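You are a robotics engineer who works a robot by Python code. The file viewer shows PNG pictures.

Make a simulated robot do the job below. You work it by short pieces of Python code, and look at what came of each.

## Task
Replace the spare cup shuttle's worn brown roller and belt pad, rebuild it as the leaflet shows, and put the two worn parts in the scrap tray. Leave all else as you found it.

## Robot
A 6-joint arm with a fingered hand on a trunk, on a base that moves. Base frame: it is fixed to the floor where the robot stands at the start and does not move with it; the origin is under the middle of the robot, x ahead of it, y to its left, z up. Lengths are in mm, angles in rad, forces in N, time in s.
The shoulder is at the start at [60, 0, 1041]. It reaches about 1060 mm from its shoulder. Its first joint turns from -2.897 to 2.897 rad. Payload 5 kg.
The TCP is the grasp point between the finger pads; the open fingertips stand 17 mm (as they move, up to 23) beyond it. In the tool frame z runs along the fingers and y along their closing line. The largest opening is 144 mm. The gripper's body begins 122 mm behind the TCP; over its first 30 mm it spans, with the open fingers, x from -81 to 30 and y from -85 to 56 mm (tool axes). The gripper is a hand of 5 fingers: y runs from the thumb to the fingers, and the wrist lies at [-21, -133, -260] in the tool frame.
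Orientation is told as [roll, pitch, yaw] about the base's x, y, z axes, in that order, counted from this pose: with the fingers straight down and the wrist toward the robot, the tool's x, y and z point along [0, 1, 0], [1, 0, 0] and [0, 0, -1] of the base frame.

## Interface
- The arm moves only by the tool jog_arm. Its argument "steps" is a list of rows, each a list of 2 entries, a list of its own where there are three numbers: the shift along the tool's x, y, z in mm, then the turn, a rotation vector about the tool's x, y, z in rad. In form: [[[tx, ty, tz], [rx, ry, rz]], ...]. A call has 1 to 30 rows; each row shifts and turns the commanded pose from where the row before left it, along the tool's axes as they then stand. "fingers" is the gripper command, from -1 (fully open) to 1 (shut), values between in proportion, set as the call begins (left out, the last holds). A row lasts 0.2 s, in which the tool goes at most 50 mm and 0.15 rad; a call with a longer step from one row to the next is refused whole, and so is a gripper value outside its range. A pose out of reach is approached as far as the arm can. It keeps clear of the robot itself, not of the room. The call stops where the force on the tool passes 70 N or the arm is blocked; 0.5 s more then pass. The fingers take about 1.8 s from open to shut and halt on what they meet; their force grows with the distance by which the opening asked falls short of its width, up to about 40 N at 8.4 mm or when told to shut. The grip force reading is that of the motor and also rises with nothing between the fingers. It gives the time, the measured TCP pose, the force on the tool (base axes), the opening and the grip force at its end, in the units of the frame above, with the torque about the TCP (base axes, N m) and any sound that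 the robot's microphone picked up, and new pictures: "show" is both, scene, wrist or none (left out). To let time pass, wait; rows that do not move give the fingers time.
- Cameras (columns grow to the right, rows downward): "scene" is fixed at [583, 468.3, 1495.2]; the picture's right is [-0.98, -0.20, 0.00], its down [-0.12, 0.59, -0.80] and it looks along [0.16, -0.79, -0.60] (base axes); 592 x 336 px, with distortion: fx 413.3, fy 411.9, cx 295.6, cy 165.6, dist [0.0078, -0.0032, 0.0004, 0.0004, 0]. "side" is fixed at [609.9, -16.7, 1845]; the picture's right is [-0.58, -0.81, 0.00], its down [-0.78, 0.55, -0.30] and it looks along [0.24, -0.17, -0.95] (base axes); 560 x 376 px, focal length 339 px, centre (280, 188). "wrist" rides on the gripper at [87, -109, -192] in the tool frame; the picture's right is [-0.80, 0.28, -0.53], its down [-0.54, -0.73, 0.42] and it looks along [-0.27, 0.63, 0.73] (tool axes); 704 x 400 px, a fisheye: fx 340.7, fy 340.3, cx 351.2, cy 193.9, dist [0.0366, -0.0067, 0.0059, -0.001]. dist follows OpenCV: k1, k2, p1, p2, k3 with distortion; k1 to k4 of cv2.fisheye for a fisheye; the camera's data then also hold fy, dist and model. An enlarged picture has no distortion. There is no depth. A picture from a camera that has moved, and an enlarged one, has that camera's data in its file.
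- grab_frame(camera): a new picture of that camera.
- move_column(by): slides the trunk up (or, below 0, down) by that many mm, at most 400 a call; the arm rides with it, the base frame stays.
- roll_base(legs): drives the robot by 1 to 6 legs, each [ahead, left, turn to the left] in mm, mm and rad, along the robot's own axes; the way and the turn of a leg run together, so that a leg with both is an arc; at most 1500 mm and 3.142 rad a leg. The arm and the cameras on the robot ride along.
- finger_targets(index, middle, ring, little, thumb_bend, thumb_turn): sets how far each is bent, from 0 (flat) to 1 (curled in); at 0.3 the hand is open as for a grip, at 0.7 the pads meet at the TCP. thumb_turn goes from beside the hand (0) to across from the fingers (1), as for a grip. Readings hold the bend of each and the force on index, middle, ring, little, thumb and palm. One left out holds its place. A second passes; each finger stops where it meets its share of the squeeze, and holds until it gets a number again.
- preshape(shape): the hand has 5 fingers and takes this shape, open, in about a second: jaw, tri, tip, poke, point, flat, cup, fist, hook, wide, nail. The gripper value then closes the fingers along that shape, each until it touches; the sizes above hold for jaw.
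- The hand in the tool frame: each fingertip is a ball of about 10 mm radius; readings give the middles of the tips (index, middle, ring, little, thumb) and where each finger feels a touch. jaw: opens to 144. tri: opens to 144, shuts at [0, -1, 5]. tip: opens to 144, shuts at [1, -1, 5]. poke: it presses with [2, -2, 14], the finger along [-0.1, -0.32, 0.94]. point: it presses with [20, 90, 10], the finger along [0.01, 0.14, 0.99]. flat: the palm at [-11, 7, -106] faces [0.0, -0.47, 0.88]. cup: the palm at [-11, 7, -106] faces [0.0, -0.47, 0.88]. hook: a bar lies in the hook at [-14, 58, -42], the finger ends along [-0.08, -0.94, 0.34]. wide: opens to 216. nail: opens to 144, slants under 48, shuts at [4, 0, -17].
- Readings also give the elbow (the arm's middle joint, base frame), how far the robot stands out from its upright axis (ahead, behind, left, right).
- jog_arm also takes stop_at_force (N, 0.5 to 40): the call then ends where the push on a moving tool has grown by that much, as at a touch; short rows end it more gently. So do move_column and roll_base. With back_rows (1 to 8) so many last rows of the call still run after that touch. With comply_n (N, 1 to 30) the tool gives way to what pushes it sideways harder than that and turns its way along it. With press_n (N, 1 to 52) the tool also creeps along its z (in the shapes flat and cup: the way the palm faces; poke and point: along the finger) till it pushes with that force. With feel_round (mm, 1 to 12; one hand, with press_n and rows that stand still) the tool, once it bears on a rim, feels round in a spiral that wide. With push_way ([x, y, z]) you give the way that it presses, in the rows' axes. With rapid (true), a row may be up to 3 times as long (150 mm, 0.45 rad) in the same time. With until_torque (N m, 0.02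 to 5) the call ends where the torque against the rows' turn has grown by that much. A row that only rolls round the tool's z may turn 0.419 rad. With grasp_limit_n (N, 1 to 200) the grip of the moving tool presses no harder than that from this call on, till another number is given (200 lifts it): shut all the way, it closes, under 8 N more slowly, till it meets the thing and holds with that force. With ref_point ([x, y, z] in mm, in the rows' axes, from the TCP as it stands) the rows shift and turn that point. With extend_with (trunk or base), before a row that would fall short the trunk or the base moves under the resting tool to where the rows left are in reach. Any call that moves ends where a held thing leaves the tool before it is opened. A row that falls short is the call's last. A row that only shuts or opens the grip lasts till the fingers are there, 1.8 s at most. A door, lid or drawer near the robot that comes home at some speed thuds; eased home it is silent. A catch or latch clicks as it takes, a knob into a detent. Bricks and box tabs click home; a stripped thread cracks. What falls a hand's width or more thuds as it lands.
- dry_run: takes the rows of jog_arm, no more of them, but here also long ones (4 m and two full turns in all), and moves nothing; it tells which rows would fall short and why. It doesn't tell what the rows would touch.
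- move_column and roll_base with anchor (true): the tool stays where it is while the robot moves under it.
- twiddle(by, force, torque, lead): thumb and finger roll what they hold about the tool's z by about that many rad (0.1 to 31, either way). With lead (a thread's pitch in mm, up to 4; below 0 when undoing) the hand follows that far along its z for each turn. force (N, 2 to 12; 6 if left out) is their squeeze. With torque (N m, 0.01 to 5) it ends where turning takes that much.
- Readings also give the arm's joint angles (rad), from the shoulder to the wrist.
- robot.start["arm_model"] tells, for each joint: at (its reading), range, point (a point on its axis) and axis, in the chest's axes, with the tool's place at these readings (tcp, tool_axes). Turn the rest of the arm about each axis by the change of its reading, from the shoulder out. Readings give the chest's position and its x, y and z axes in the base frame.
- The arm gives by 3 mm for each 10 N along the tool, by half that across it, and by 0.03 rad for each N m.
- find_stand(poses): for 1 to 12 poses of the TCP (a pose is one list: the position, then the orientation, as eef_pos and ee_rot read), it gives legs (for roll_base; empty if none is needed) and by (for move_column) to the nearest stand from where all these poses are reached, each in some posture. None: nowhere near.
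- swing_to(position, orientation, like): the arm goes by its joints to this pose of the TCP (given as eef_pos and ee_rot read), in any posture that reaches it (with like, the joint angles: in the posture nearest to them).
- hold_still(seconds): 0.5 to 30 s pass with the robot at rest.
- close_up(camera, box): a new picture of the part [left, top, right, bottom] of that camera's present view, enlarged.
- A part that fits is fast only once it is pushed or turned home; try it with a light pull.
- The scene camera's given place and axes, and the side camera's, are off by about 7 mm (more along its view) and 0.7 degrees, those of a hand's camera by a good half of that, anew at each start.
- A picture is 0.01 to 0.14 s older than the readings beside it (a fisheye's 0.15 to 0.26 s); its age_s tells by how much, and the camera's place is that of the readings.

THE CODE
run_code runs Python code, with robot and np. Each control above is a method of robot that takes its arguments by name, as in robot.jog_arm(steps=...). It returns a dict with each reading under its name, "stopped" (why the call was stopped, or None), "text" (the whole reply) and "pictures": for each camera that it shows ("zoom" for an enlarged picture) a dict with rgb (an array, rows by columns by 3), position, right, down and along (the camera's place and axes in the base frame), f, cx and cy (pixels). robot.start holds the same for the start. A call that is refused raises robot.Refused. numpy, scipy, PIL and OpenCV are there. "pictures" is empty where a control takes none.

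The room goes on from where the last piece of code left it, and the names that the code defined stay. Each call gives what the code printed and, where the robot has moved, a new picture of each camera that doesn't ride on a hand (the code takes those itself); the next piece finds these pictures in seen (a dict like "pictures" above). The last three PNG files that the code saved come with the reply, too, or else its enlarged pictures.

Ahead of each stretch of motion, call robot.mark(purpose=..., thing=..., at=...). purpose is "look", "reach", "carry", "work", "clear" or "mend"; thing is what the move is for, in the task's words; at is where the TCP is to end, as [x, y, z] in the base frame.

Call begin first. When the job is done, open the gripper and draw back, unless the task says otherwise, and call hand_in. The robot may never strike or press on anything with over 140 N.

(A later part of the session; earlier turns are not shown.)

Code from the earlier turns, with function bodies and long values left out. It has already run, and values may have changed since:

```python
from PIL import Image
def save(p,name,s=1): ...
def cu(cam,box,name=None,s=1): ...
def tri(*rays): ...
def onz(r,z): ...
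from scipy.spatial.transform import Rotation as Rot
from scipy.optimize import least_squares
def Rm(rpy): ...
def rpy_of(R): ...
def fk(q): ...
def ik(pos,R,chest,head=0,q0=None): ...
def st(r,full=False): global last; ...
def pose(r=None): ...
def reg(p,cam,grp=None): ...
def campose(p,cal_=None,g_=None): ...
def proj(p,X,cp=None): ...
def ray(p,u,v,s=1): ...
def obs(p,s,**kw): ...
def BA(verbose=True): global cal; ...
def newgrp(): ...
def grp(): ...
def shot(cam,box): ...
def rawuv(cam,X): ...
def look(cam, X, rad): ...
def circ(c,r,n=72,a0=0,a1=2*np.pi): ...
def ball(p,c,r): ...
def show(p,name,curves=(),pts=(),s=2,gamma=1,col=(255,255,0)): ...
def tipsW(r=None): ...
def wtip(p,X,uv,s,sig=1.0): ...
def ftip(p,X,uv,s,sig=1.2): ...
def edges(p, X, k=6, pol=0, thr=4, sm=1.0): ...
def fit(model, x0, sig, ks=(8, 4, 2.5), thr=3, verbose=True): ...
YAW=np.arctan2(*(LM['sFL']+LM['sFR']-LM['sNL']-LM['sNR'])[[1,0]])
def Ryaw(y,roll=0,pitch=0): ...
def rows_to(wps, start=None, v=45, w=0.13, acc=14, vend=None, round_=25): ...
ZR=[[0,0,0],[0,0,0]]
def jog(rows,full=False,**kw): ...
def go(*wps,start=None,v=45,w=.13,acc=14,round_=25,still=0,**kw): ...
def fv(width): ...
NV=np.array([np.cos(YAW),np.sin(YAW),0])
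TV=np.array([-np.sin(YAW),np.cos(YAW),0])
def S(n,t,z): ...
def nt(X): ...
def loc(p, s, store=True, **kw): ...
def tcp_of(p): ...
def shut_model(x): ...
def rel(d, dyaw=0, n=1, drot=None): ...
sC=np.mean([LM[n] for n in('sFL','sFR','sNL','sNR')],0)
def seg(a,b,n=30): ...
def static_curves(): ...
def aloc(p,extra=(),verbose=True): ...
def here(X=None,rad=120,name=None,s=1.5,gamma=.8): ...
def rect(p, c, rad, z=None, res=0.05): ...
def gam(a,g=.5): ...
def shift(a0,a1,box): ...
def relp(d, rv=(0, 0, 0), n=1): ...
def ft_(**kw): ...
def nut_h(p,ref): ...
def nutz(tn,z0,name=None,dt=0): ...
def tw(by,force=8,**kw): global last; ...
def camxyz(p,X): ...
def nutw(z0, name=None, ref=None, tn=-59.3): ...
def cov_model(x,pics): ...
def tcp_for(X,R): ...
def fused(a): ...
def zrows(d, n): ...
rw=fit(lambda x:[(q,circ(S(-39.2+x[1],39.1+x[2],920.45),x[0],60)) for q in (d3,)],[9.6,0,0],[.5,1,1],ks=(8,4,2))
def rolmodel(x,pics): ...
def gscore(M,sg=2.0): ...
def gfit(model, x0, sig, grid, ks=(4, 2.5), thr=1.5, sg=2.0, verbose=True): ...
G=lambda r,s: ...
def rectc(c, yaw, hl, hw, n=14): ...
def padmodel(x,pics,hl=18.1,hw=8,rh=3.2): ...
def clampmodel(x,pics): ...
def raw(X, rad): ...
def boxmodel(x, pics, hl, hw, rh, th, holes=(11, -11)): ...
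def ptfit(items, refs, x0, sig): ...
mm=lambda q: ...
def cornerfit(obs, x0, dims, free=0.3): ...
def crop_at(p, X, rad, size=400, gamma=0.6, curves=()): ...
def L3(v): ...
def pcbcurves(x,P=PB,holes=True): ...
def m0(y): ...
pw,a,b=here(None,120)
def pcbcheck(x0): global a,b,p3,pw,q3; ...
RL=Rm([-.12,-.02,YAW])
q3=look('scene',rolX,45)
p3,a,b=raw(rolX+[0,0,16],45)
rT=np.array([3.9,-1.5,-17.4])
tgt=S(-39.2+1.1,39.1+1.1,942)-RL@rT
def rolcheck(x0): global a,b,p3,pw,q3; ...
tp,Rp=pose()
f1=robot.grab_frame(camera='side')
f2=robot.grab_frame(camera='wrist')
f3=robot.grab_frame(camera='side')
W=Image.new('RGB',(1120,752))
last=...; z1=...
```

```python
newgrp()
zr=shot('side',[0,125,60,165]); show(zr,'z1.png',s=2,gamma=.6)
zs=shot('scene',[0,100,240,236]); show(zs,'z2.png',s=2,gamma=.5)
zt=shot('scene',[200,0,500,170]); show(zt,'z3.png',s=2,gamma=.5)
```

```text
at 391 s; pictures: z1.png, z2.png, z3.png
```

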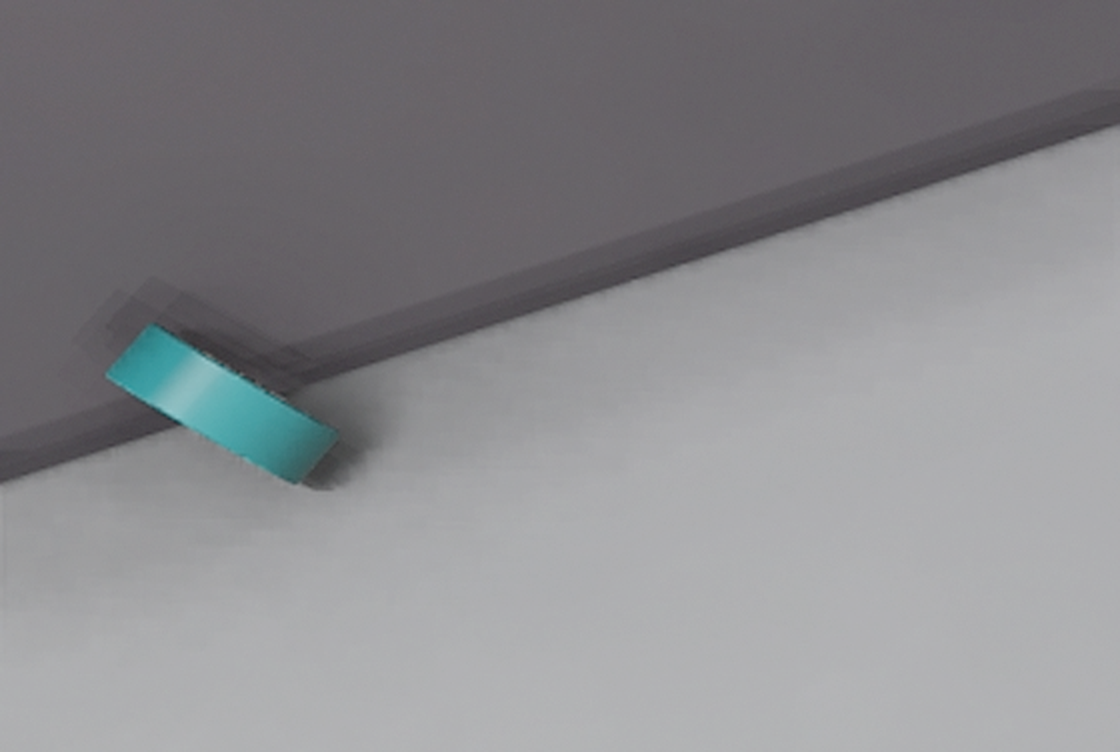

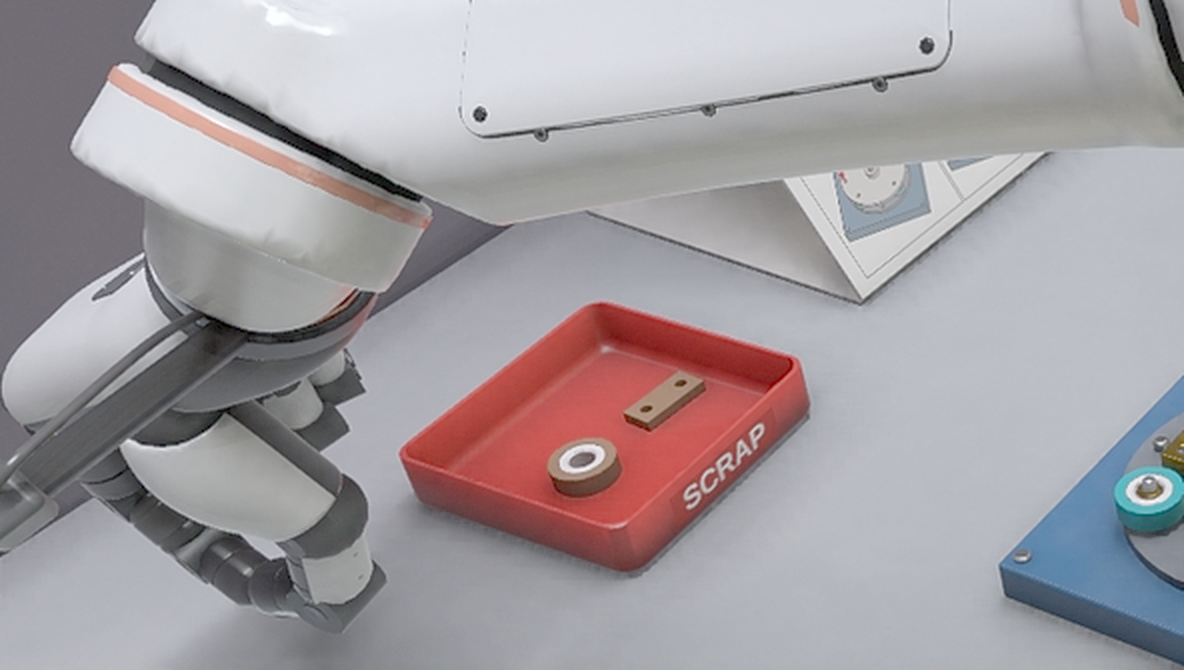

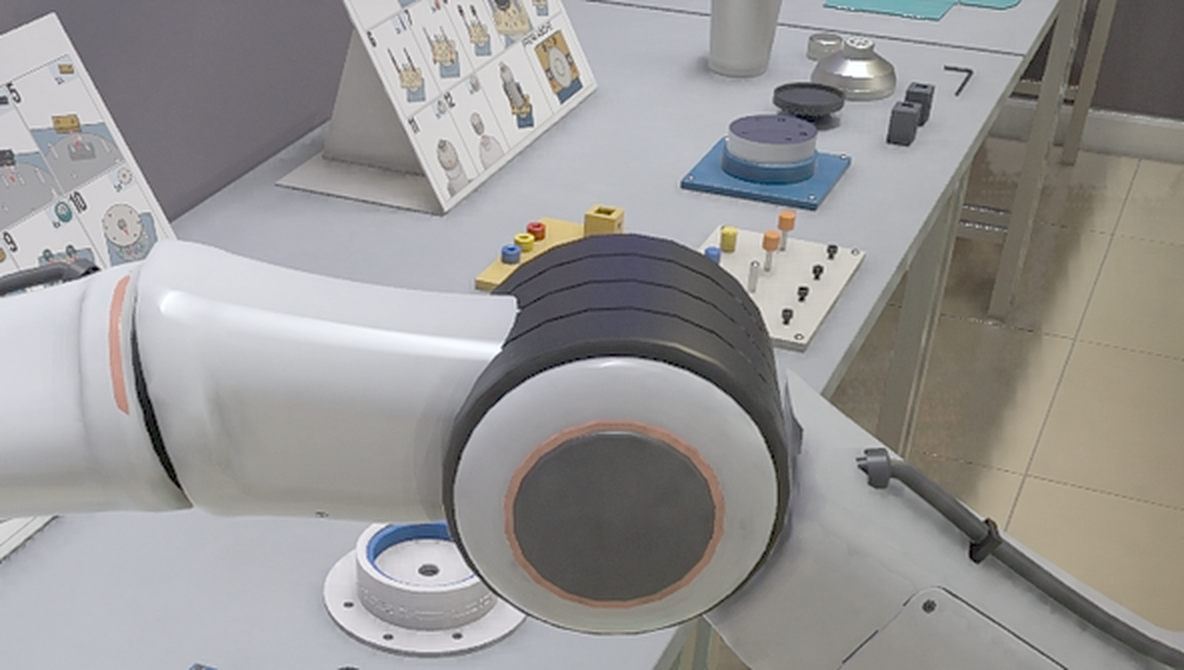

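```python
zc=881.4+15
print('roller centre',nt(onz(ray(zr,222,404,2),zc)),onz(ray(zr,222,404,2),zc))
for uv in [(152,324),(107,376),(340,430),(297,485)]: print(uv,nt(onz(ray(zr,*uv,2),zc)))
for uv in [(0,485),(560,303),(1119,124)]: print('edge',nt(onz(ray(zr,*uv,2),881.4)))
fs=reg(robot.grab_frame(camera='side')['pictures']['side'],'side')
for nm,uv in dict(gapback=(75,127),gapfront=(117,335),frontL=(0,374),frontR=(470,197),backmid=(245,73),gapRback=(393,52),gears=(55,323),cup=(16,335),pegs=(69,253),board1=(156,246),board2=(231,218)).items():
    print(nm,nt(onz(ray(fs,*uv),881.4)))
for uv in [(500,228),(385,305),(0,552)]: print('scene back edge',nt(onz(ray(zs,*uv,2),881.4)))
print(nt([250,1,0]),last['text'])
print(robot.start['arm_model'])
zg=shot('side',[60,115,100,145]); show(zg,'z1.png',s=2,gamma=.5)
zg2=shot('side',[0,200,200,376]); show(zg2,'z2.png',s=2,gamma=.7)
```

```text
roller centre [486.963 717.716 896.4  ] [1451.496  406.527  896.4  ]
(152, 324) [505.869 726.738 896.4  ]
(107, 376) [498.92  734.917 896.4  ]
(340, 430) [475.232 700.057 896.4  ]
(297, 485) [467.74  708.022 896.4  ]
edge [496.254 764.28  881.4  ]
edge [496.564 671.661 881.4  ]
edge [496.374 577.641 881.4  ]
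gapback [495.014 529.881 881.4  ]
gapfront [-154.79   537.302  881.4  ]
frontL [-139.711  838.537  881.4  ]
frontR [-152.612 -522.388  881.4  ]
backmid [492.165 -41.171 881.4  ]
gapRback [ 390.869 -540.274  881.4  ]
gears [-67.198 686.036 881.4  ]
cup [-60.408 787.75  881.4  ]
pegs [104.456 618.215 881.4  ]
board1 [ 36.242 382.473 881.4  ]
board2 [ 37.749 157.577 881.4  ]
scene back edge [499.048 -17.58  881.4  ]
scene back edge [496.892  59.641 881.4  ]
scene back edge [497.631 264.89  881.4  ]
[-569.44    16.246    0.   ] time_s: 390.9
eef_pos: [1143.7, 14.7, 938.3]
ee_rot: [-0.115, -0.028, -0.255]
force: [-0.5, -0.1, -0.1]
mean force: [0.42, -0.06, -0.15]
ft_torque: [0.01, 0.01, -0.04]
gripper_width: 0.0
grip_force: 10.4
shape: nail
bend: [0.75, 1.0, 1.0, 1.0, 0.57, 1.0]
finger forces: [0.0, 0.0, 0.0, 0.0, 0.0, 0.0]
fingertips: [[5.1, 6.6, -15.7], [-12.0, -2.7, -83.2], [-36.0, -5.8, -92.8], [-52.2, -7.8, -99.8], [2.4, -9.5, -17.9]]
joint angles: [-0.084, 0.843, 0.0, 0.944, -0.67, 0.904, 0.286]
elbow: [599.0, 22.4, 1250.0]
trunk travel left (down, up): [-450.0, 140.0]
robot x, y, heading: [250.2, 0.9, 0.002]
stands out: [963.0, 319.0, 319.0, 319.0]
chest position: [251.6, 0.4, 1041.4]
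chest axes: [[1.0, -0.0011, -0.0019], [0.0011, 1.0, -0.0005], [0.0019, 0.0005, 1.0]]
{'at': [0.8676, -0.37507, 0.0, 2.13541, 0.24853, 1.18455, -1.41145], 'range': [[-2.86234, 2.86234], [-1.46608, 2.05949], [0.0, 0.0], [0.03491, 2.56563], [-2.86234, 2.86234], [-2.86234, 2.86234], [-3.00197, 3.00197]], 'point': [[59.9, 0.0, -171.4], [59.9, 0.0, 0.2], [34.8, 29.6, 99.0], [-0.4, 71.0, 343.7], [87.8, -32.9, 357.4], [265.0, -241.9, 304.9], [307.1, -241.9, 249.0]], 'axis': [[0.0001, 0.0, -1.0], [0.7628, 0.6466, 0.0001], [0.0, 0.0, 0.0], [0.7628, 0.6466, 0.0001], [0.6351, -0.7491, -0.1883], [0.9838, 0.1374, 0.1151], [0.6018, 0.0, -0.7986]], 'slides': [False, False, False, False, False, False, False], 'tcp': [398.3, -220.7, 44.7], 'tool_axes': [[0.0, 1.0, 0.0], [1.0, 0.0, 0.0], [0.0, 0.0, -1.0]]}
at 391 s; pictures: z1.png, z2.png
```

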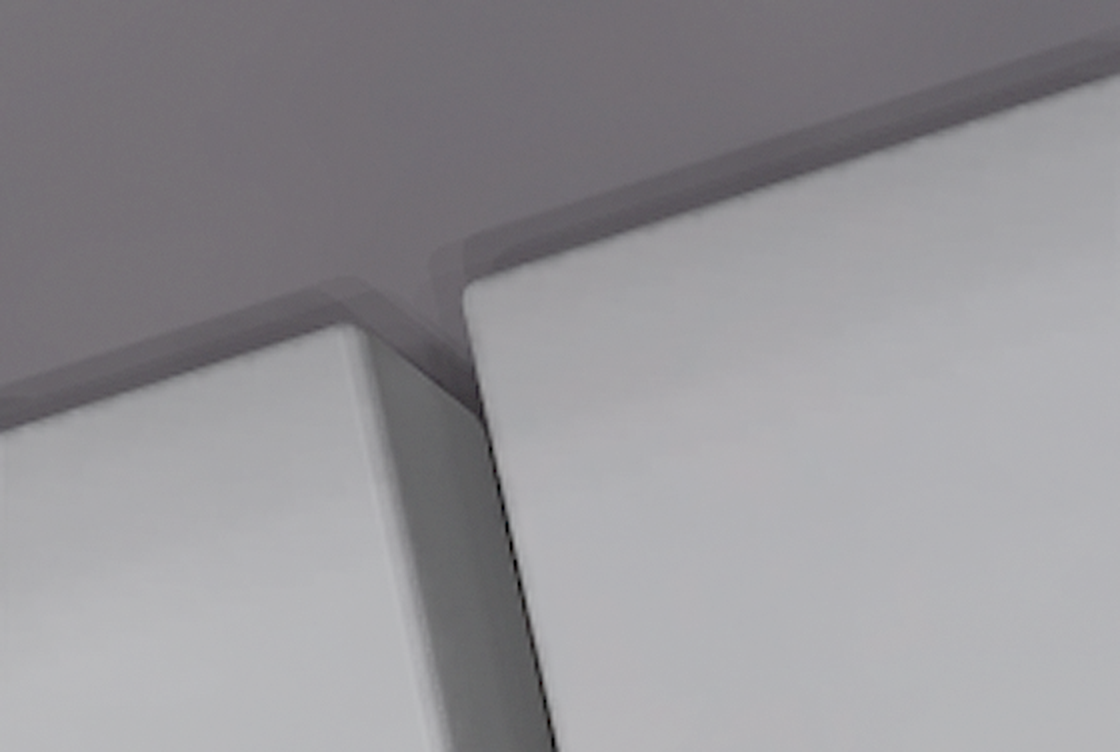

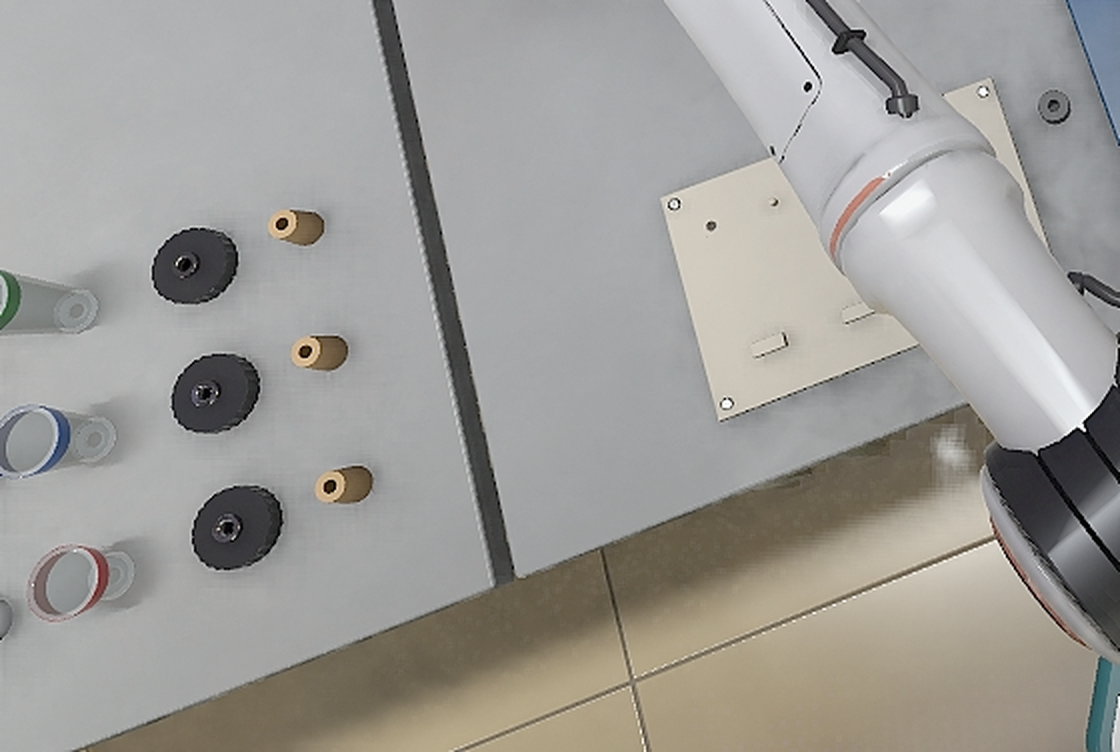

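```python
AMD=robot.start['arm_model']
def fkc(q):
    # joint points and tool pose in the chest frame
    Rr=np.eye(3); tt=np.zeros(3); Ps=[]
    for i in range(7):
        P_=np.array(AMD['point'][i]); A_=np.array(AMD['axis'][i]); Ps.append(Rr@P_+tt)
        if np.linalg.norm(A_)<.5: continue
        Ri=Rot.from_rotvec(A_/np.linalg.norm(A_)*(q[i]-AMD['at'][i])).as_matrix()
        tt=Rr@(P_-Ri@P_)+tt; Rr=Rr@Ri
    return np.array(Ps),Rr@np.array(AMD['tcp'])+tt,Rr@np.array(AMD['tool_axes']).T
def ikc(pos,R,chest,q0):
    idx=[0,1,3,4,5,6]
    def f(y):
        q=np.zeros(7); q[idx]=y; _,t_,R_=fkc(q); return np.r_[t_+chest-pos,200*Rot.from_matrix(R_@R.T).as_rotvec()]
    lo=np.array(AMD['range'])[idx]; s=least_squares(f,np.clip(np.array(q0)[idx],lo[:,0]+.01,lo[:,1]-.01),bounds=(lo[:,0],lo[:,1])); q=np.zeros(7); q[idx]=s.x
    return q,np.linalg.norm(s.fun)
qn=np.array(last['joint angles']); ch=np.array(last['chest position'])
print(fkc(qn)[1]+ch,last['eef_pos'])
def Rwall(lam,psi=np.pi/2): return Rm([lam,0,YAW+psi])
RW=Rwall(.88); print([nt(sC*0+S(0,0,0)+RW[:,i]) if False else (RW[:,i]@NV,RW[:,i]@TV,RW[2,i]) for i in range(3)])
```

```text
[1143.133   15.536  941.373] [1143.7, 14.7, 938.3]
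[(np.float64(-0.6371511441985801), np.float64(1.2965372423857932e-16), np.float64(0.7707388788989693)), (np.float64(6.903995295417325e-17), np.float64(1.0000000000000002), np.float64(0.0)), (np.float64(-0.7707388788989694), np.float64(1.3473595430388708e-16), np.float64(-0.6371511441985803))]
at 391 s; pictures: none, as the robot has not moved
```

```python
def Rwall(lam,psi=np.pi/2): return Rm([-lam,0,YAW+psi])
RW=Rwall(.88)
G_T=S(481,718,898)
for (bn,bt) in [(-569,400),(-520,400),(-520,480),(-505,480),(-505,560)]:
    chest=S(bn,bt,1041.5)
    for q0 in ([0,.7,0,1.2,1.3,1.2,0],[0,.7,0,1.2,-1.3,-1.2,0],[0,.7,0,1.2,-1.3,-1.2,2.5],[0,.7,0,1.2,1.3,1.2,-2.5]):
        q_,e=ikc(G_T,RW,chest,q0); Ps=fkc(q_)[0]+chest
        print((bn,bt),q_.round(2),round(e,1),'elbow',nt(Ps[3]).round(),'wrist',nt(Ps[5]).round())
print(robot.find_stand(poses=[[*G_T,*rpy_of(RW)]])['text'])
for uv in [(0,375),(100,375),(200,375),(280,375),(117,336),(200,305)]: print(uv,nt(onz(ray(fs,*uv),0)).round())
zf=shot('side',[0,270,320,376]); show(zf,'z1.png',s=2,gamma=.6)
```

```text
(-569, 400) [0.03 1.24 0.   0.71 1.65 0.48 3.  ] 68.2 elbow [-173.  494. 1120.] wrist [ 212.  583. 1003.]
(-569, 400) [ 0.04  1.45  0.    0.21 -2.11 -0.66  1.16] 39.8 elbow [-164.  494. 1047.] wrist [ 238.  585. 1053.]
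(-569, 400) [ 0.04  1.45  0.    0.21 -2.11 -0.66  1.16] 39.8 elbow [-164.  494. 1047.] wrist [ 238.  585. 1053.]
(-569, 400) [ 0.04  1.45  0.    0.21  0.69  0.66 -2.33] 39.8 elbow [-164.  494. 1047.] wrist [ 238.  585. 1053.]
(-520, 400) [0.03 1.1  0.   0.92 1.63 0.5  3.  ] 48.9 elbow [-138.  492. 1166.] wrist [ 238.  581. 1021.]
(-520, 400) [ 0.04  1.42  0.    0.21 -2.16 -0.81  1.3 ] 5.3 elbow [-115.  494. 1058.] wrist [ 286.  585. 1076.]
(-520, 400) [ 0.04  1.42  0.    0.21 -2.16 -0.81  1.3 ] 5.3 elbow [-115.  494. 1058.] wrist [ 286.  585. 1076.]
(-520, 400) [ 0.04  1.42  0.    0.21  0.56  0.81 -2.26] 5.3 elbow [-115.  494. 1058.] wrist [ 286.  585. 1076.]
(-520, 480) [0.14 1.06 0.   0.98 1.51 0.62 3.  ] 44.1 elbow [-136.  535. 1179.] wrist [ 244.  581. 1027.]
(-520, 480) [ 0.14  1.28  0.    0.45 -2.   -0.84  1.09] 0.0 elbow [-114.  536. 1106.] wrist [ 294.  585. 1080.]
(-520, 480) [ 0.14  1.28  0.    0.45 -2.   -0.84  1.09] 0.0 elbow [-114.  536. 1106.] wrist [ 294.  585. 1080.]
(-520, 480) [ 0.14  1.28  0.    0.45  0.71  0.83 -2.49] 0.0 elbow [-114.  536. 1106.] wrist [ 294.  585. 1080.]
(-505, 480) [0.14 1.02 0.   1.04 1.5  0.63 3.  ] 39.3 elbow [-127.  535. 1193.] wrist [ 250.  581. 1033.]
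(-505, 480) [ 0.14  1.16  0.    0.67 -1.92 -0.77  0.94] 0.0 elbow [-110.  536. 1147.] wrist [ 294.  585. 1080.]
(-505, 480) [ 0.14  1.16  0.    0.67 -1.92 -0.77  0.94] 0.0 elbow [-110.  536. 1147.] wrist [ 294.  585. 1080.]
(-505, 480) [ 0.14  1.16  0.    0.67  0.83  0.77 -2.6 ] 0.0 elbow [-110.  536. 1147.] wrist [ 294.  585. 1080.]
(-505, 560) [0.25 1.01 0.   1.05 1.37 0.75 3.  ] 36.2 elbow [-127.  578. 1196.] wrist [ 254.  581. 1037.]
(-505, 560) [ 0.25  1.13  0.    0.73 -1.83 -0.86  0.85] 0.0 elbow [-111.  580. 1158.] wrist [ 294.  585. 1080.]
(-505, 560) [ 0.25  1.13  0.    0.73 -1.83 -0.86  0.85] 0.0 elbow [-111.  580. 1158.] wrist [ 294.  585. 1080.]
(-505, 560) [ 0.25  1.13  0.    0.73  0.86  0.86 -2.74] 0.0 elbow [-111.  580. 1158.] wrist [ 294.  585. 1080.]
legs: [[450.0, 0.0, 0.0]]
by: -100.0
(0, 375) [ -75. 1518.    0.]
(100, 375) [-248. 1059.    0.]
(200, 375) [-420.  601.    0.]
(280, 375) [-557.  236.    0.]
(117, 336) [-104.  943.    0.]
(200, 305) [-110.  509.    0.]
at 391 s; pictures: scene, side, z1.png
```

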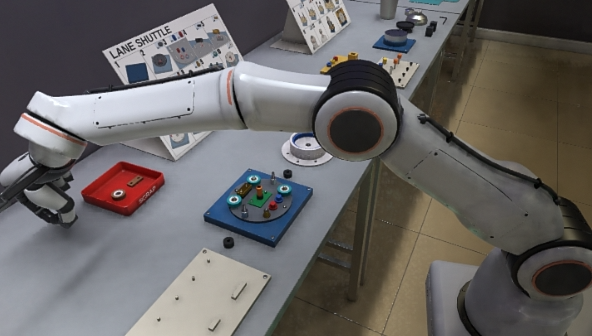

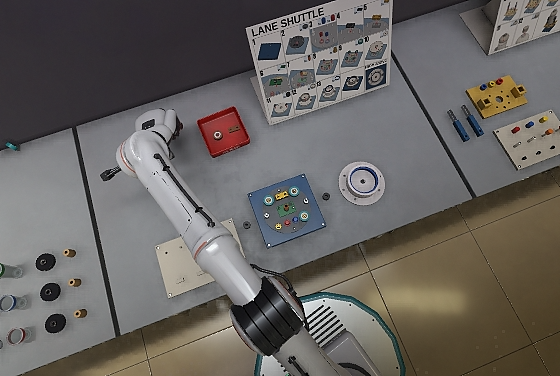

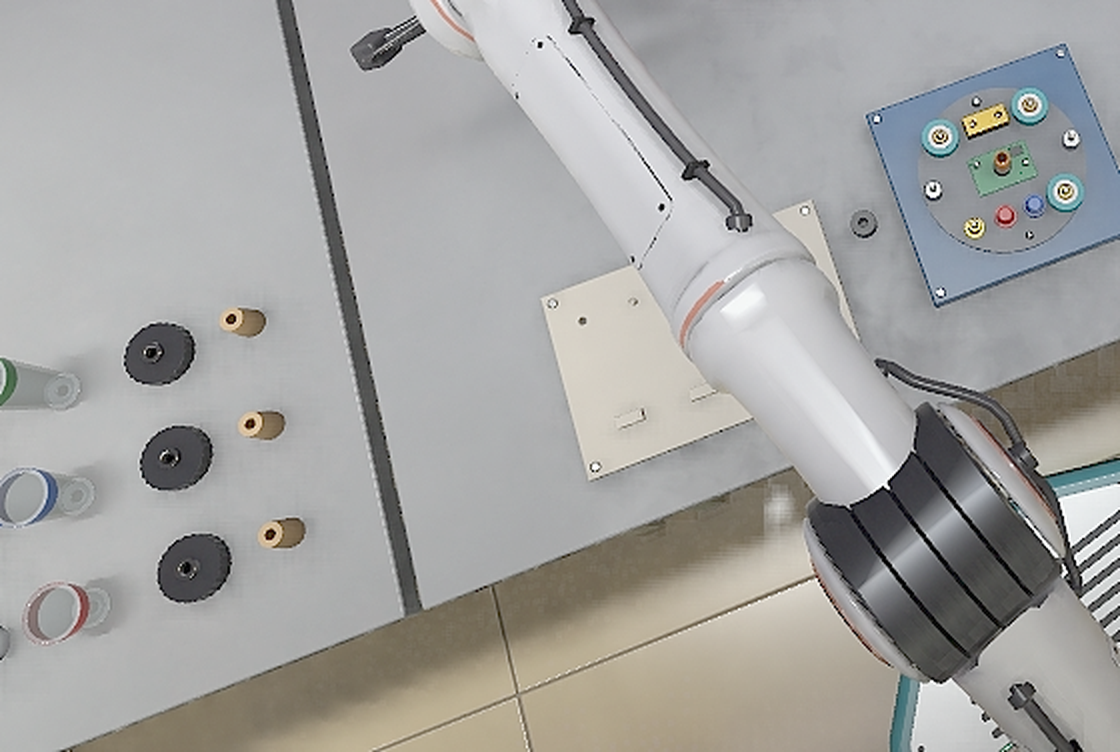

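```python
d=69*NV+454*TV
hd=last['robot x, y, heading'][2]
leg=[float(d[0]*np.cos(hd)+d[1]*np.sin(hd)),float(-d[0]*np.sin(hd)+d[1]*np.cos(hd)),0.]
base0=np.array(last['robot x, y, heading'])
robot.mark(purpose='mend',thing='new roller',at=(pose()[0]+d).tolist())
r=robot.roll_base(legs=[leg]); st(r); newgrp(); print(r['robot x, y, heading'],nt([*r['robot x, y, heading'][:2],0]),nt(pose()[0]))
RX=S(487,718,896.4)
p3,a,b=raw(RX,150); show(p3,'w.png',pts=[RX],s=1.5,gamma=.7)
p4=look('wrist',RX,35); show(p4,'w2.png',pts=[RX],s=1.5,gamma=.7)
```

```text
t 393.7 pos [1328.4, 432.4, 939.4] rot [-0.114, -0.028, -0.258] F [0.0, 0.9, 0.0] T [0.01, -0.01, -0.01] w 0.0 gf 9.8 ff [0.1, 0.0, 0.1, 0.1, 0.0, 0.0] stop None 
[435.5, 418.2, -0.002] [-497.723  467.159    0.   ] [361.357 710.991 939.4  ]
at 394 s; pictures: scene, side, w.png, w2.png
```

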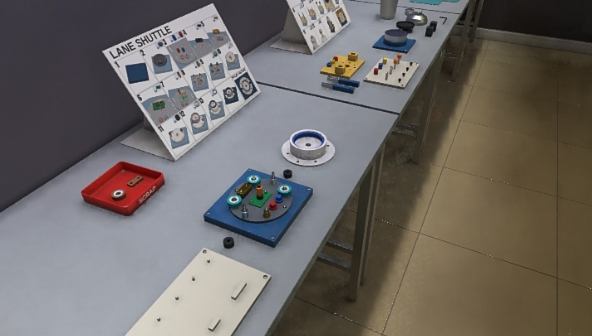

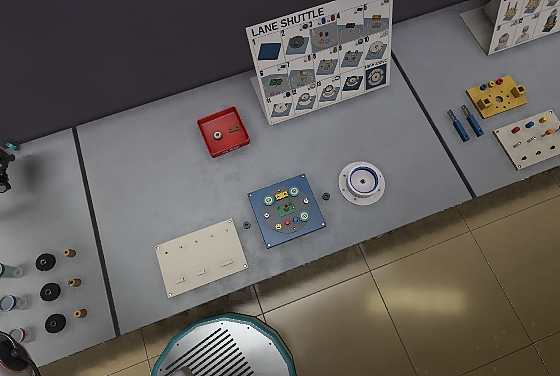

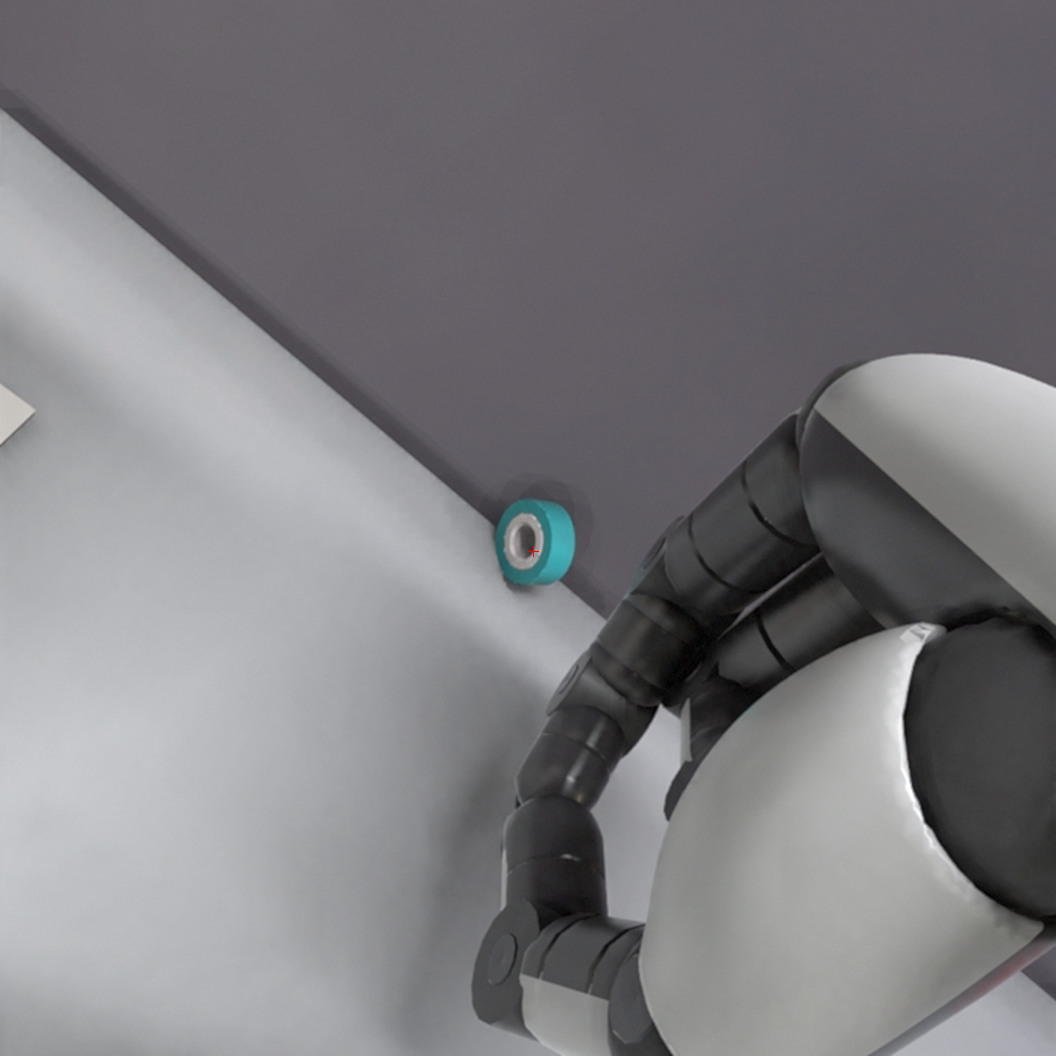

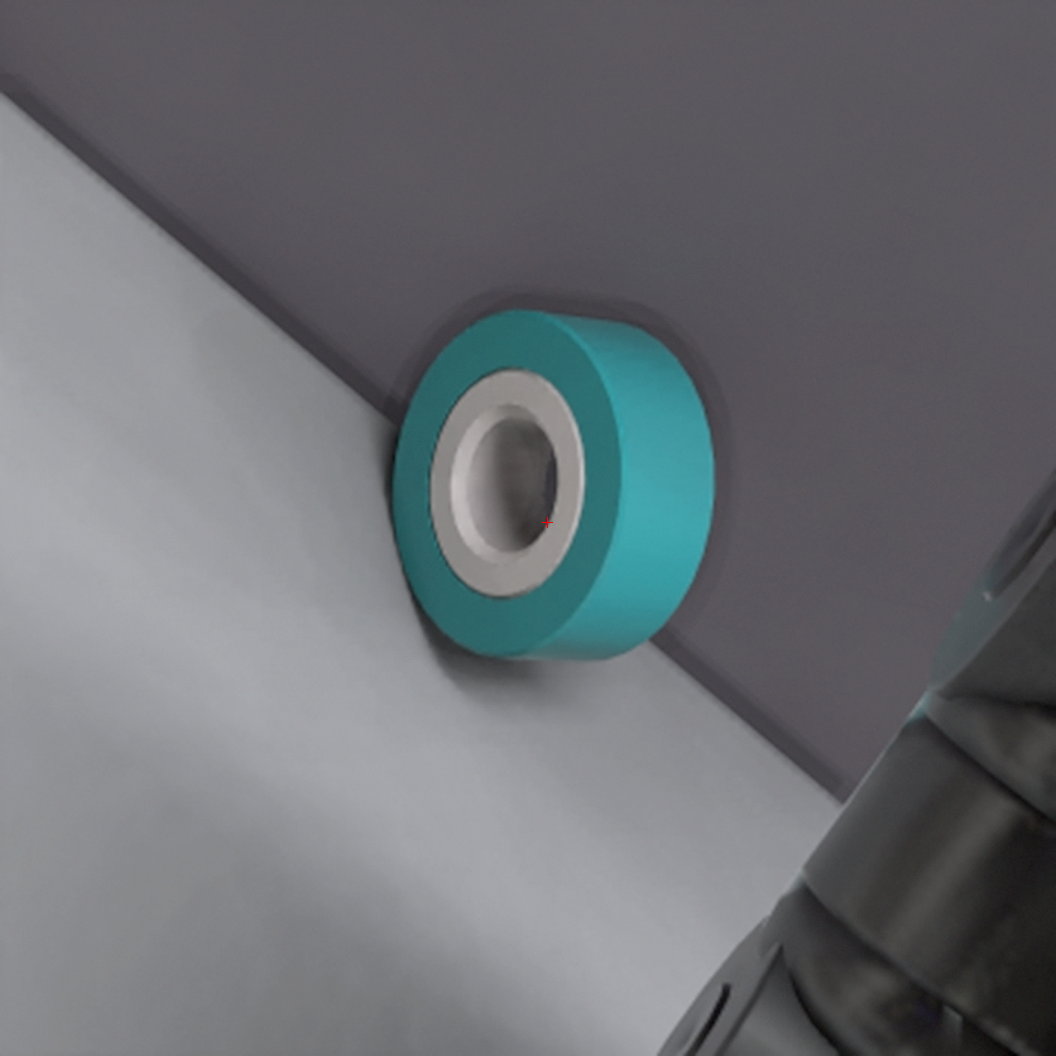

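```python
st(robot.hold_still(seconds=.5)); newgrp()
p3,a,b=raw(RX,150); p4=look('wrist',RX,35)
def axcirc(c,A,r,n=60,a0=0,a1=2*np.pi):
    A=A/np.linalg.norm(A); u=np.cross(A,[0,0,1.]); u/=np.linalg.norm(u); v=np.cross(u,A); th=np.linspace(a0,a1,n)[:,None]
    return c+r*(np.cos(th)*u+np.sin(th)*v)
def standm(x,pic,side=1,back=(0.2,2.9)):
    # x: n,t,z of the middle, heading of the axis from t, tilt
    A=(np.cos(x[3])*TV-np.sin(x[3])*NV)*np.cos(x[4])+np.array([0,0,np.sin(x[4])]); c=S(*x[:3]); A_=A*side
    return [(pic,axcirc(c+5.25*A_,A,14.85)),(pic,axcirc(c+5.25*A_,A,rw[0])),(pic,axcirc(c-5.25*A_,A,14.9,30,*back))]
x0=nt(onz(ray(p4,553,486,1.5),896.4)); print(x0)
xs=gfit(lambda x:standm(x,p4),[*x0,.72,0],[3,3,.05,.1,.005],{0:np.arange(-3,3.1,1),1:np.arange(-3,3.1,1),3:[-.15,-.07,0,.07,.15]},ks=(6,3),sg=3)
xs2=fit(lambda x:standm(x,p4),xs,[5,5,5,.1,.05],ks=(3,3),thr=1.5)
show(p4,'w2.png',[c for k,c in standm(xs,p4)],s=1.5,gamma=.7)
for uv in [(0,92),(390,422),(660,650),(835,797)]: print('edge',nt(onz(ray(p4,*uv,1.5),881.4)))
zr2=shot('side',[0,125,60,165]); print(tri(ray(zr2,222,404,2),(campose(p4)[0],(S(*xs[:3])-campose(p4)[0])/np.linalg.norm(S(*xs[:3])-campose(p4)[0]))))
print(nt(a),nt(pose()[0]),nt(campose(p4)[0]))
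```

```text
t 394.2 pos [1328.3, 432.6, 938.8] rot [-0.114, -0.028, -0.258] F [0.1, 0.7, -0.5] T [0.02, -0.01, -0.01] w 0.0 gf 10.0 ff [0.1, 0.1, 0.0, 0.0, 0.0, 0.0] stop None 
[491.788 719.486 896.4  ]
fit [490.456 720.245 896.401   0.674   0.011] n 148 med 0.37 sd [0.132 0.058 0.106 0.007 0.007]
fit [490.593 720.177 896.266   0.673   0.017] n 145 med 0.34 sd [0.657 0.259 0.588 0.008 0.007]
edge [500.926 775.408 881.4  ]
edge [500.814 729.981 881.4  ]
edge [500.778 696.01  881.4  ]
edge [500.837 672.79  881.4  ]
(array([1454.802,  407.692,  894.952]), array([1.5, 1.5]))
[361.719 711.249 938.625] [361.209 711.158 938.8  ] [ 246.189  821.487 1116.69 ]
at 394 s; pictures: scene, side, w2.png
```

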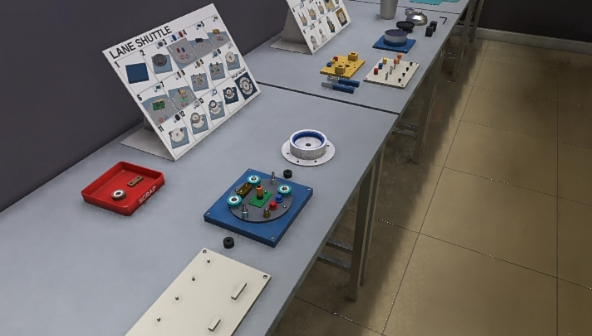

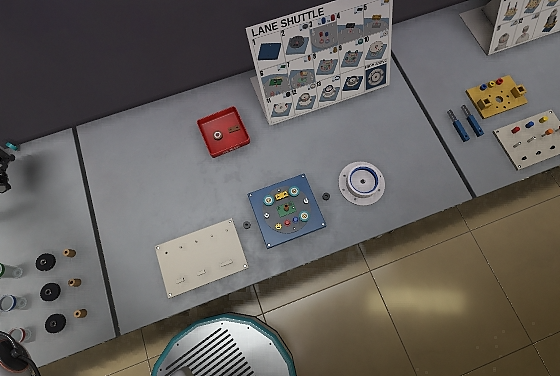

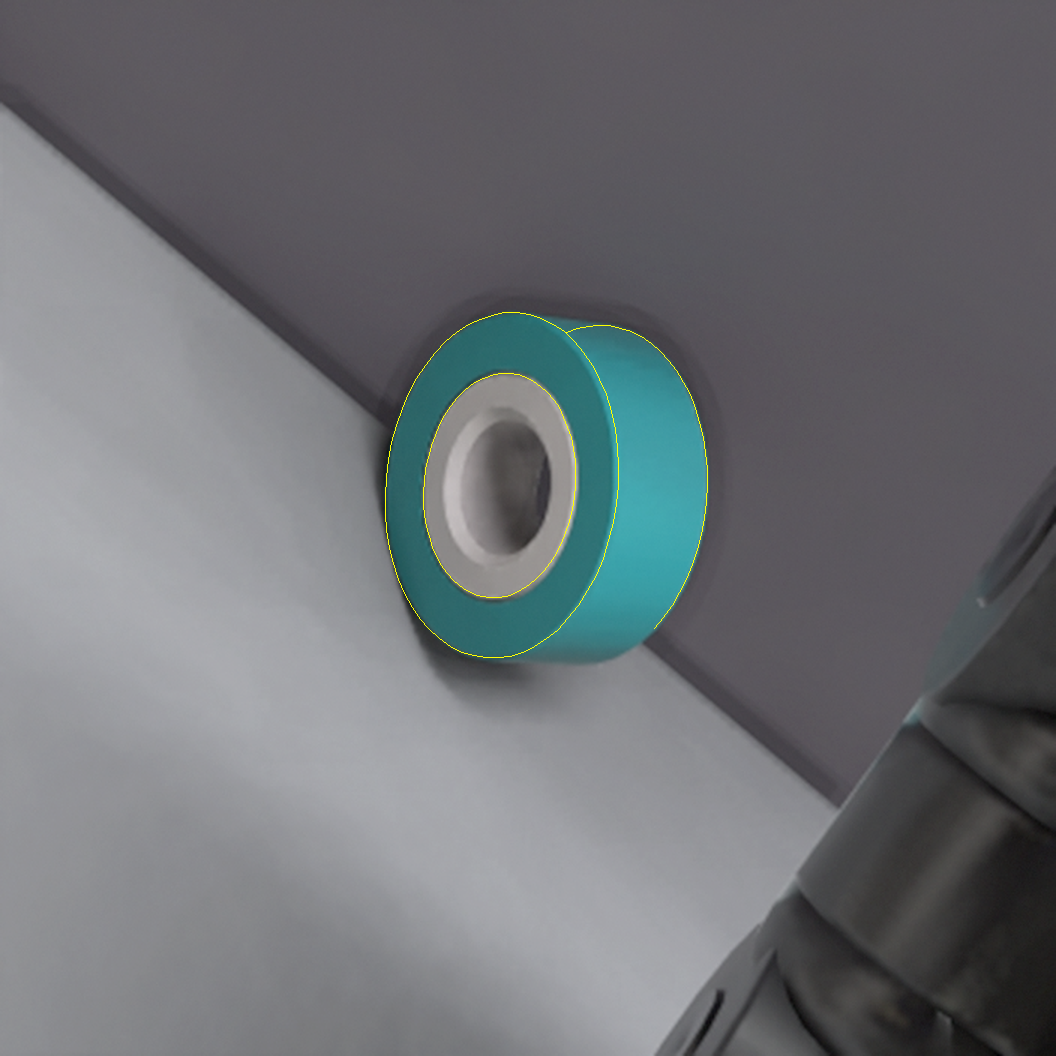

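```python
zl=shot('scene',[290,130,450,330]); show(zl,'z1.png',s=2,gamma=.6)
ch=np.array(last['chest position']); qn=np.array(last['joint angles']); print(qn,nt(ch))
for psi in (90,98,104,110):
  for lam in (.88,.97):
    for dn in (0,25):
        R_=Rwall(lam,np.radians(psi)); q_,e=ikc(S(486,717,897)-R_@[1,-1,5],R_,ch+dn*NV,[0.14,1.16,0,.67,.83,.77,-2.6]); print(psi,lam,dn,q_.round(2),round(e,1))
```

```text
[-0.084  0.843  0.     0.944 -0.67   0.904  0.286] [-496.783  469.066 1042.5  ]
90 0.88 0 [ 0.13  1.13  0.    0.72  0.85  0.74 -2.61] 0.0
90 0.88 25 [ 0.12  1.01  0.    0.93  0.99  0.68 -2.74] 0.0
90 0.97 0 [ 0.12  1.07  0.    0.87  1.11  0.64 -2.87] 0.0
90 0.97 25 [ 0.12  0.98  0.    1.04  1.23  0.62 -3.  ] 0.6
98 0.88 0 [ 0.16  1.25  0.    0.5   0.75  0.97 -2.68] 0.0
98 0.88 25 [ 0.16  1.09  0.    0.8   0.89  0.89 -2.82] 0.0
98 0.97 0 [ 0.16  1.15  0.    0.72  0.98  0.86 -2.92] 0.0
98 0.97 25 [ 0.16  1.05  0.    0.91  1.06  0.83 -3.  ] 2.9
104 0.88 0 [ 0.18  1.41  0.    0.21  0.65  1.17 -2.69] 4.7
104 0.88 25 [ 0.18  1.18  0.    0.63  0.79  1.07 -2.86] 0.0
104 0.97 0 [ 0.19  1.27  0.    0.51  0.85  1.04 -2.92] 0.0
104 0.97 25 [ 0.18  1.13  0.    0.76  0.93  1.   -3.  ] 4.7
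110 0.88 0 [ 0.2   1.42  0.    0.21  0.67  1.23 -2.81] 15.7
110 0.88 25 [ 0.2   1.41  0.    0.21  0.62  1.32 -2.82] 0.4
110 0.97 0 [ 0.21  1.43  0.    0.21  0.74  1.23 -2.9 ] 6.0
110 0.97 25 [ 0.21  1.26  0.    0.51  0.8   1.19 -3.  ] 4.9
at 394 s; pictures: z1.png
```

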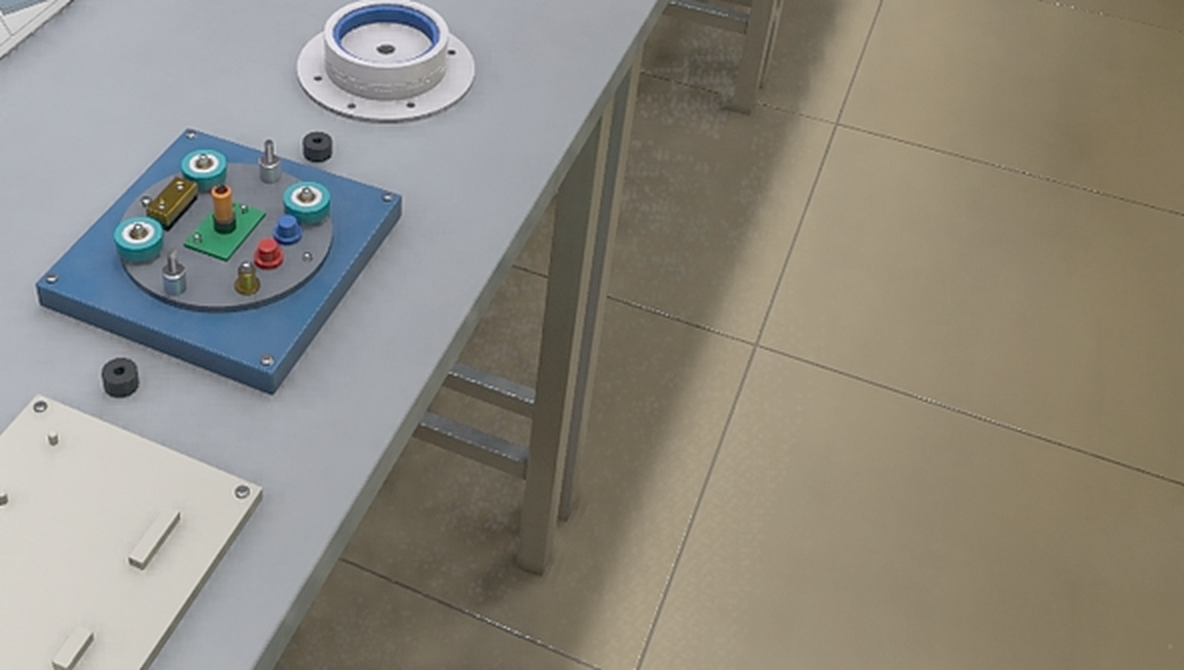

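```python
HP=np.array([[34,62,-95],[-82,62,-95],[-26,42,-30],[-50,38,-40],[-74,32,-52],[-84,20,-90],[22,68,-45],[5,28,17],[12,-28,17],[20,-62,-12],[34,-76,-60]]+[[90+i*20,-117+j*20,-201+k*20] for i in(-1,1) for j in(-1,1) for k in(-1,1)],float)
def sim_rows(rows,start=None,verbose=True):
    t_,R_=start or pose(); q_=np.array(last['joint angles']); ch=np.array(last['chest position']); out=[]
    for d,w in rows:
        t_=t_+R_@np.array(d); R_=R_@Rot.from_rotvec(w).as_matrix(); q_,e=ikc(t_,R_,ch,q_); P_=np.array([nt(x) for x in t_+HP@R_.T])
        if verbose: print(nt(t_).round(),q_.round(2),round(e,1),'max n',P_[:,0].max().round(),'min z',P_[:,2].min().round())
    return t_,R_
U_=L3([np.cos(.673),np.sin(.673),0])
RW=Rwall(.9,np.radians(100)); Cg=S(487.4,717.7,897); TIP=np.array([2.5,-1,5])
hov=Cg-28*U_+[0,0,34]-RW@TIP
tp,Rp=pose()
rowsA=rows_to([(S(385,705,945),Rwall(.55,np.radians(65))),(hov,RW)],v=30,w=.12,round_=40)+[ZR,ZR]
sim_rows(rowsA); print(robot.dry_run(steps=rowsA)['text'][:400])
```

```text
[362. 711. 939.] [-0.08  0.84  0.    0.96 -0.66  0.88  0.26] 0.0 max n 427.0 min z 920.0
[364. 710. 939.] [-0.07  0.82  0.    0.99 -0.62  0.81  0.18] 0.0 max n 428.0 min z 919.0
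[366. 710. 940.] [-0.07  0.81  0.    1.03 -0.57  0.74  0.07] 0.0 max n 434.0 min z 919.0
[368. 709. 941.] [-0.06  0.79  0.    1.06 -0.5   0.67 -0.07] 0.0 max n 438.0 min z 919.0
[371. 709. 941.] [-0.05  0.78  0.    1.09 -0.41  0.61 -0.22] 0.0 max n 441.0 min z 919.0
[373. 708. 942.] [-0.03  0.77  0.    1.11 -0.3   0.56 -0.41] 0.0 max n 442.0 min z 920.0
[375. 707. 943.] [-0.02  0.76  0.    1.12 -0.18  0.53 -0.62] 0.0 max n 443.0 min z 920.0
[378. 707. 943.] [-0.01  0.76  0.    1.13 -0.04  0.51 -0.85] 0.0 max n 441.0 min z 921.0
[380. 706. 944.] [ 0.01  0.76  0.    1.13  0.1   0.52 -1.1 ] 0.0 max n 439.0 min z 922.0
[383. 706. 944.] [ 0.02  0.77  0.    1.13  0.22  0.54 -1.33] 0.0 max n 435.0 min z 923.0
[388. 705. 944.] [ 0.04  0.78  0.    1.12  0.35  0.56 -1.58] 0.0 max n 433.0 min z 923.0
[397. 704. 944.] [ 0.06  0.79  0.    1.11  0.5   0.58 -1.84] 0.0 max n 437.0 min z 922.0
[410. 704. 942.] [ 0.09  0.82  0.    1.08  0.66  0.62 -2.1 ] 0.0 max n 443.0 min z 921.0
[423. 703. 941.] [ 0.11  0.86  0.    1.04  0.77  0.68 -2.34] 0.0 max n 448.0 min z 919.0
[436. 702. 939.] [ 0.14  0.92  0.    0.97  0.83  0.76 -2.53] 0.0 max n 453.0 min z 918.0
[449. 702. 938.] [ 0.16  0.99  0.    0.88  0.84  0.86 -2.69] 0.0 max n 458.0 min z 917.0
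[459. 701. 937.] [ 0.18  1.05  0.    0.77  0.83  0.95 -2.78] 0.0 max n 468.0 min z 916.0
[463. 701. 936.] [ 0.19  1.09  0.    0.72  0.82  0.99 -2.82] 0.0 max n 474.0 min z 916.0
[463. 701. 936.] [ 0.19  1.09  0.    0.72  0.82  0.99 -2.82] 0.0 max n 474.0 min z 916.0
[463. 701. 936.] [ 0.19  1.09  0.    0.72  0.82  0.99 -2.82] 0.0 max n 474.0 min z 916.0
every row is in reach
fingertips at the last pose, as now bent (base frame): [[1409.0, 404.0, 942.0], [1367.0, 399.0, 997.0], [1373.0, 395.0, 1022.0], [1378.0, 393.0, 1038.0], [1407.0, 388.0, 944.0]]
at 394 s; pictures: scene, side
```

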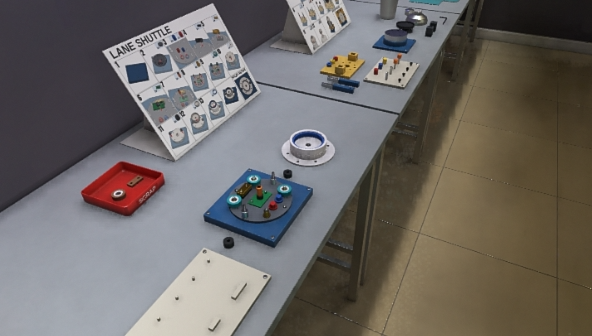

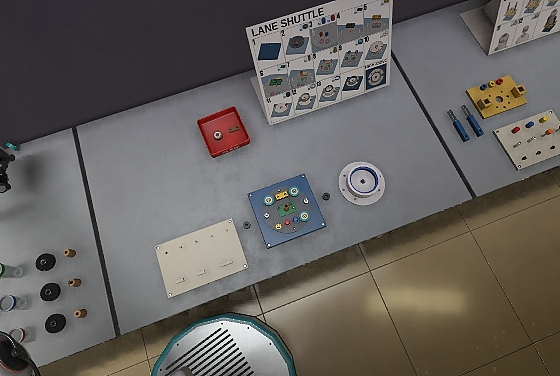

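```python
robot.mark(purpose='mend',thing='new roller',at=(Cg-RW@TIP).tolist())
r=robot.preshape(shape='tip'); st(r); newgrp()
r=jog(rowsA,fingers=fv(24))
print(r['fingertips'],r['joint angles'],[nt(x).round(1) for x in tipsW()[[0,4]]])
RX=S(*xs[:3])
p3,a,b=raw(RX,150); T_=a+np.array(last['fingertips'])@b.T
show(p3,'w.png',[ball(p3,T_[i],9.5) for i in (0,4)],pts=[RX],s=1.5,gamma=.7)
p4=look('wrist',RX+[0,0,15],55); show(p4,'w2.png',[c for k,c in standm(xs,p4)]+[ball(p4,T_[i],9.5) for i in (0,4)],s=1.5,gamma=.7)
```

```text
t 395.1 pos [1328.3, 432.5, 938.8] rot [-0.114, -0.028, -0.258] F [0.4, -0.3, 0.4] T [0.0, 0.0, 0.01] w 130.0 gf 0.1 ff [0.0, 0.0, 0.1, 0.0, 0.0, 0.0] stop None 
t 400.4 pos [1424.4, 397.2, 935.4] rot [-0.898, -0.002, 1.483] F [-0.5, 0.2, -0.6] T [0.04, 0.03, -0.01] w 25.2 gf 0.0 ff [0.0, 0.0, 0.0, 0.0, 0.0, 0.1] stop None 
  >> ['mean force: [0.18, 0.02, -0.14]', "joints allow a turn about the tool's z of: [0.524, -0.175]"]
[[1.3, 21.3, 5.3], [-13.1, -5.3, -66.0], [-35.6, -10.4, -78.6], [-51.0, -12.4, -88.1], [-0.1, -24.0, 4.4]] [0.187, 1.08, 0.0, 0.724, 0.822, 0.99, -2.812] [array([462.8, 723.3, 931.1]), array([470.8, 678.7, 932.7])]
at 400 s; pictures: scene, side, w.png, w2.png
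```

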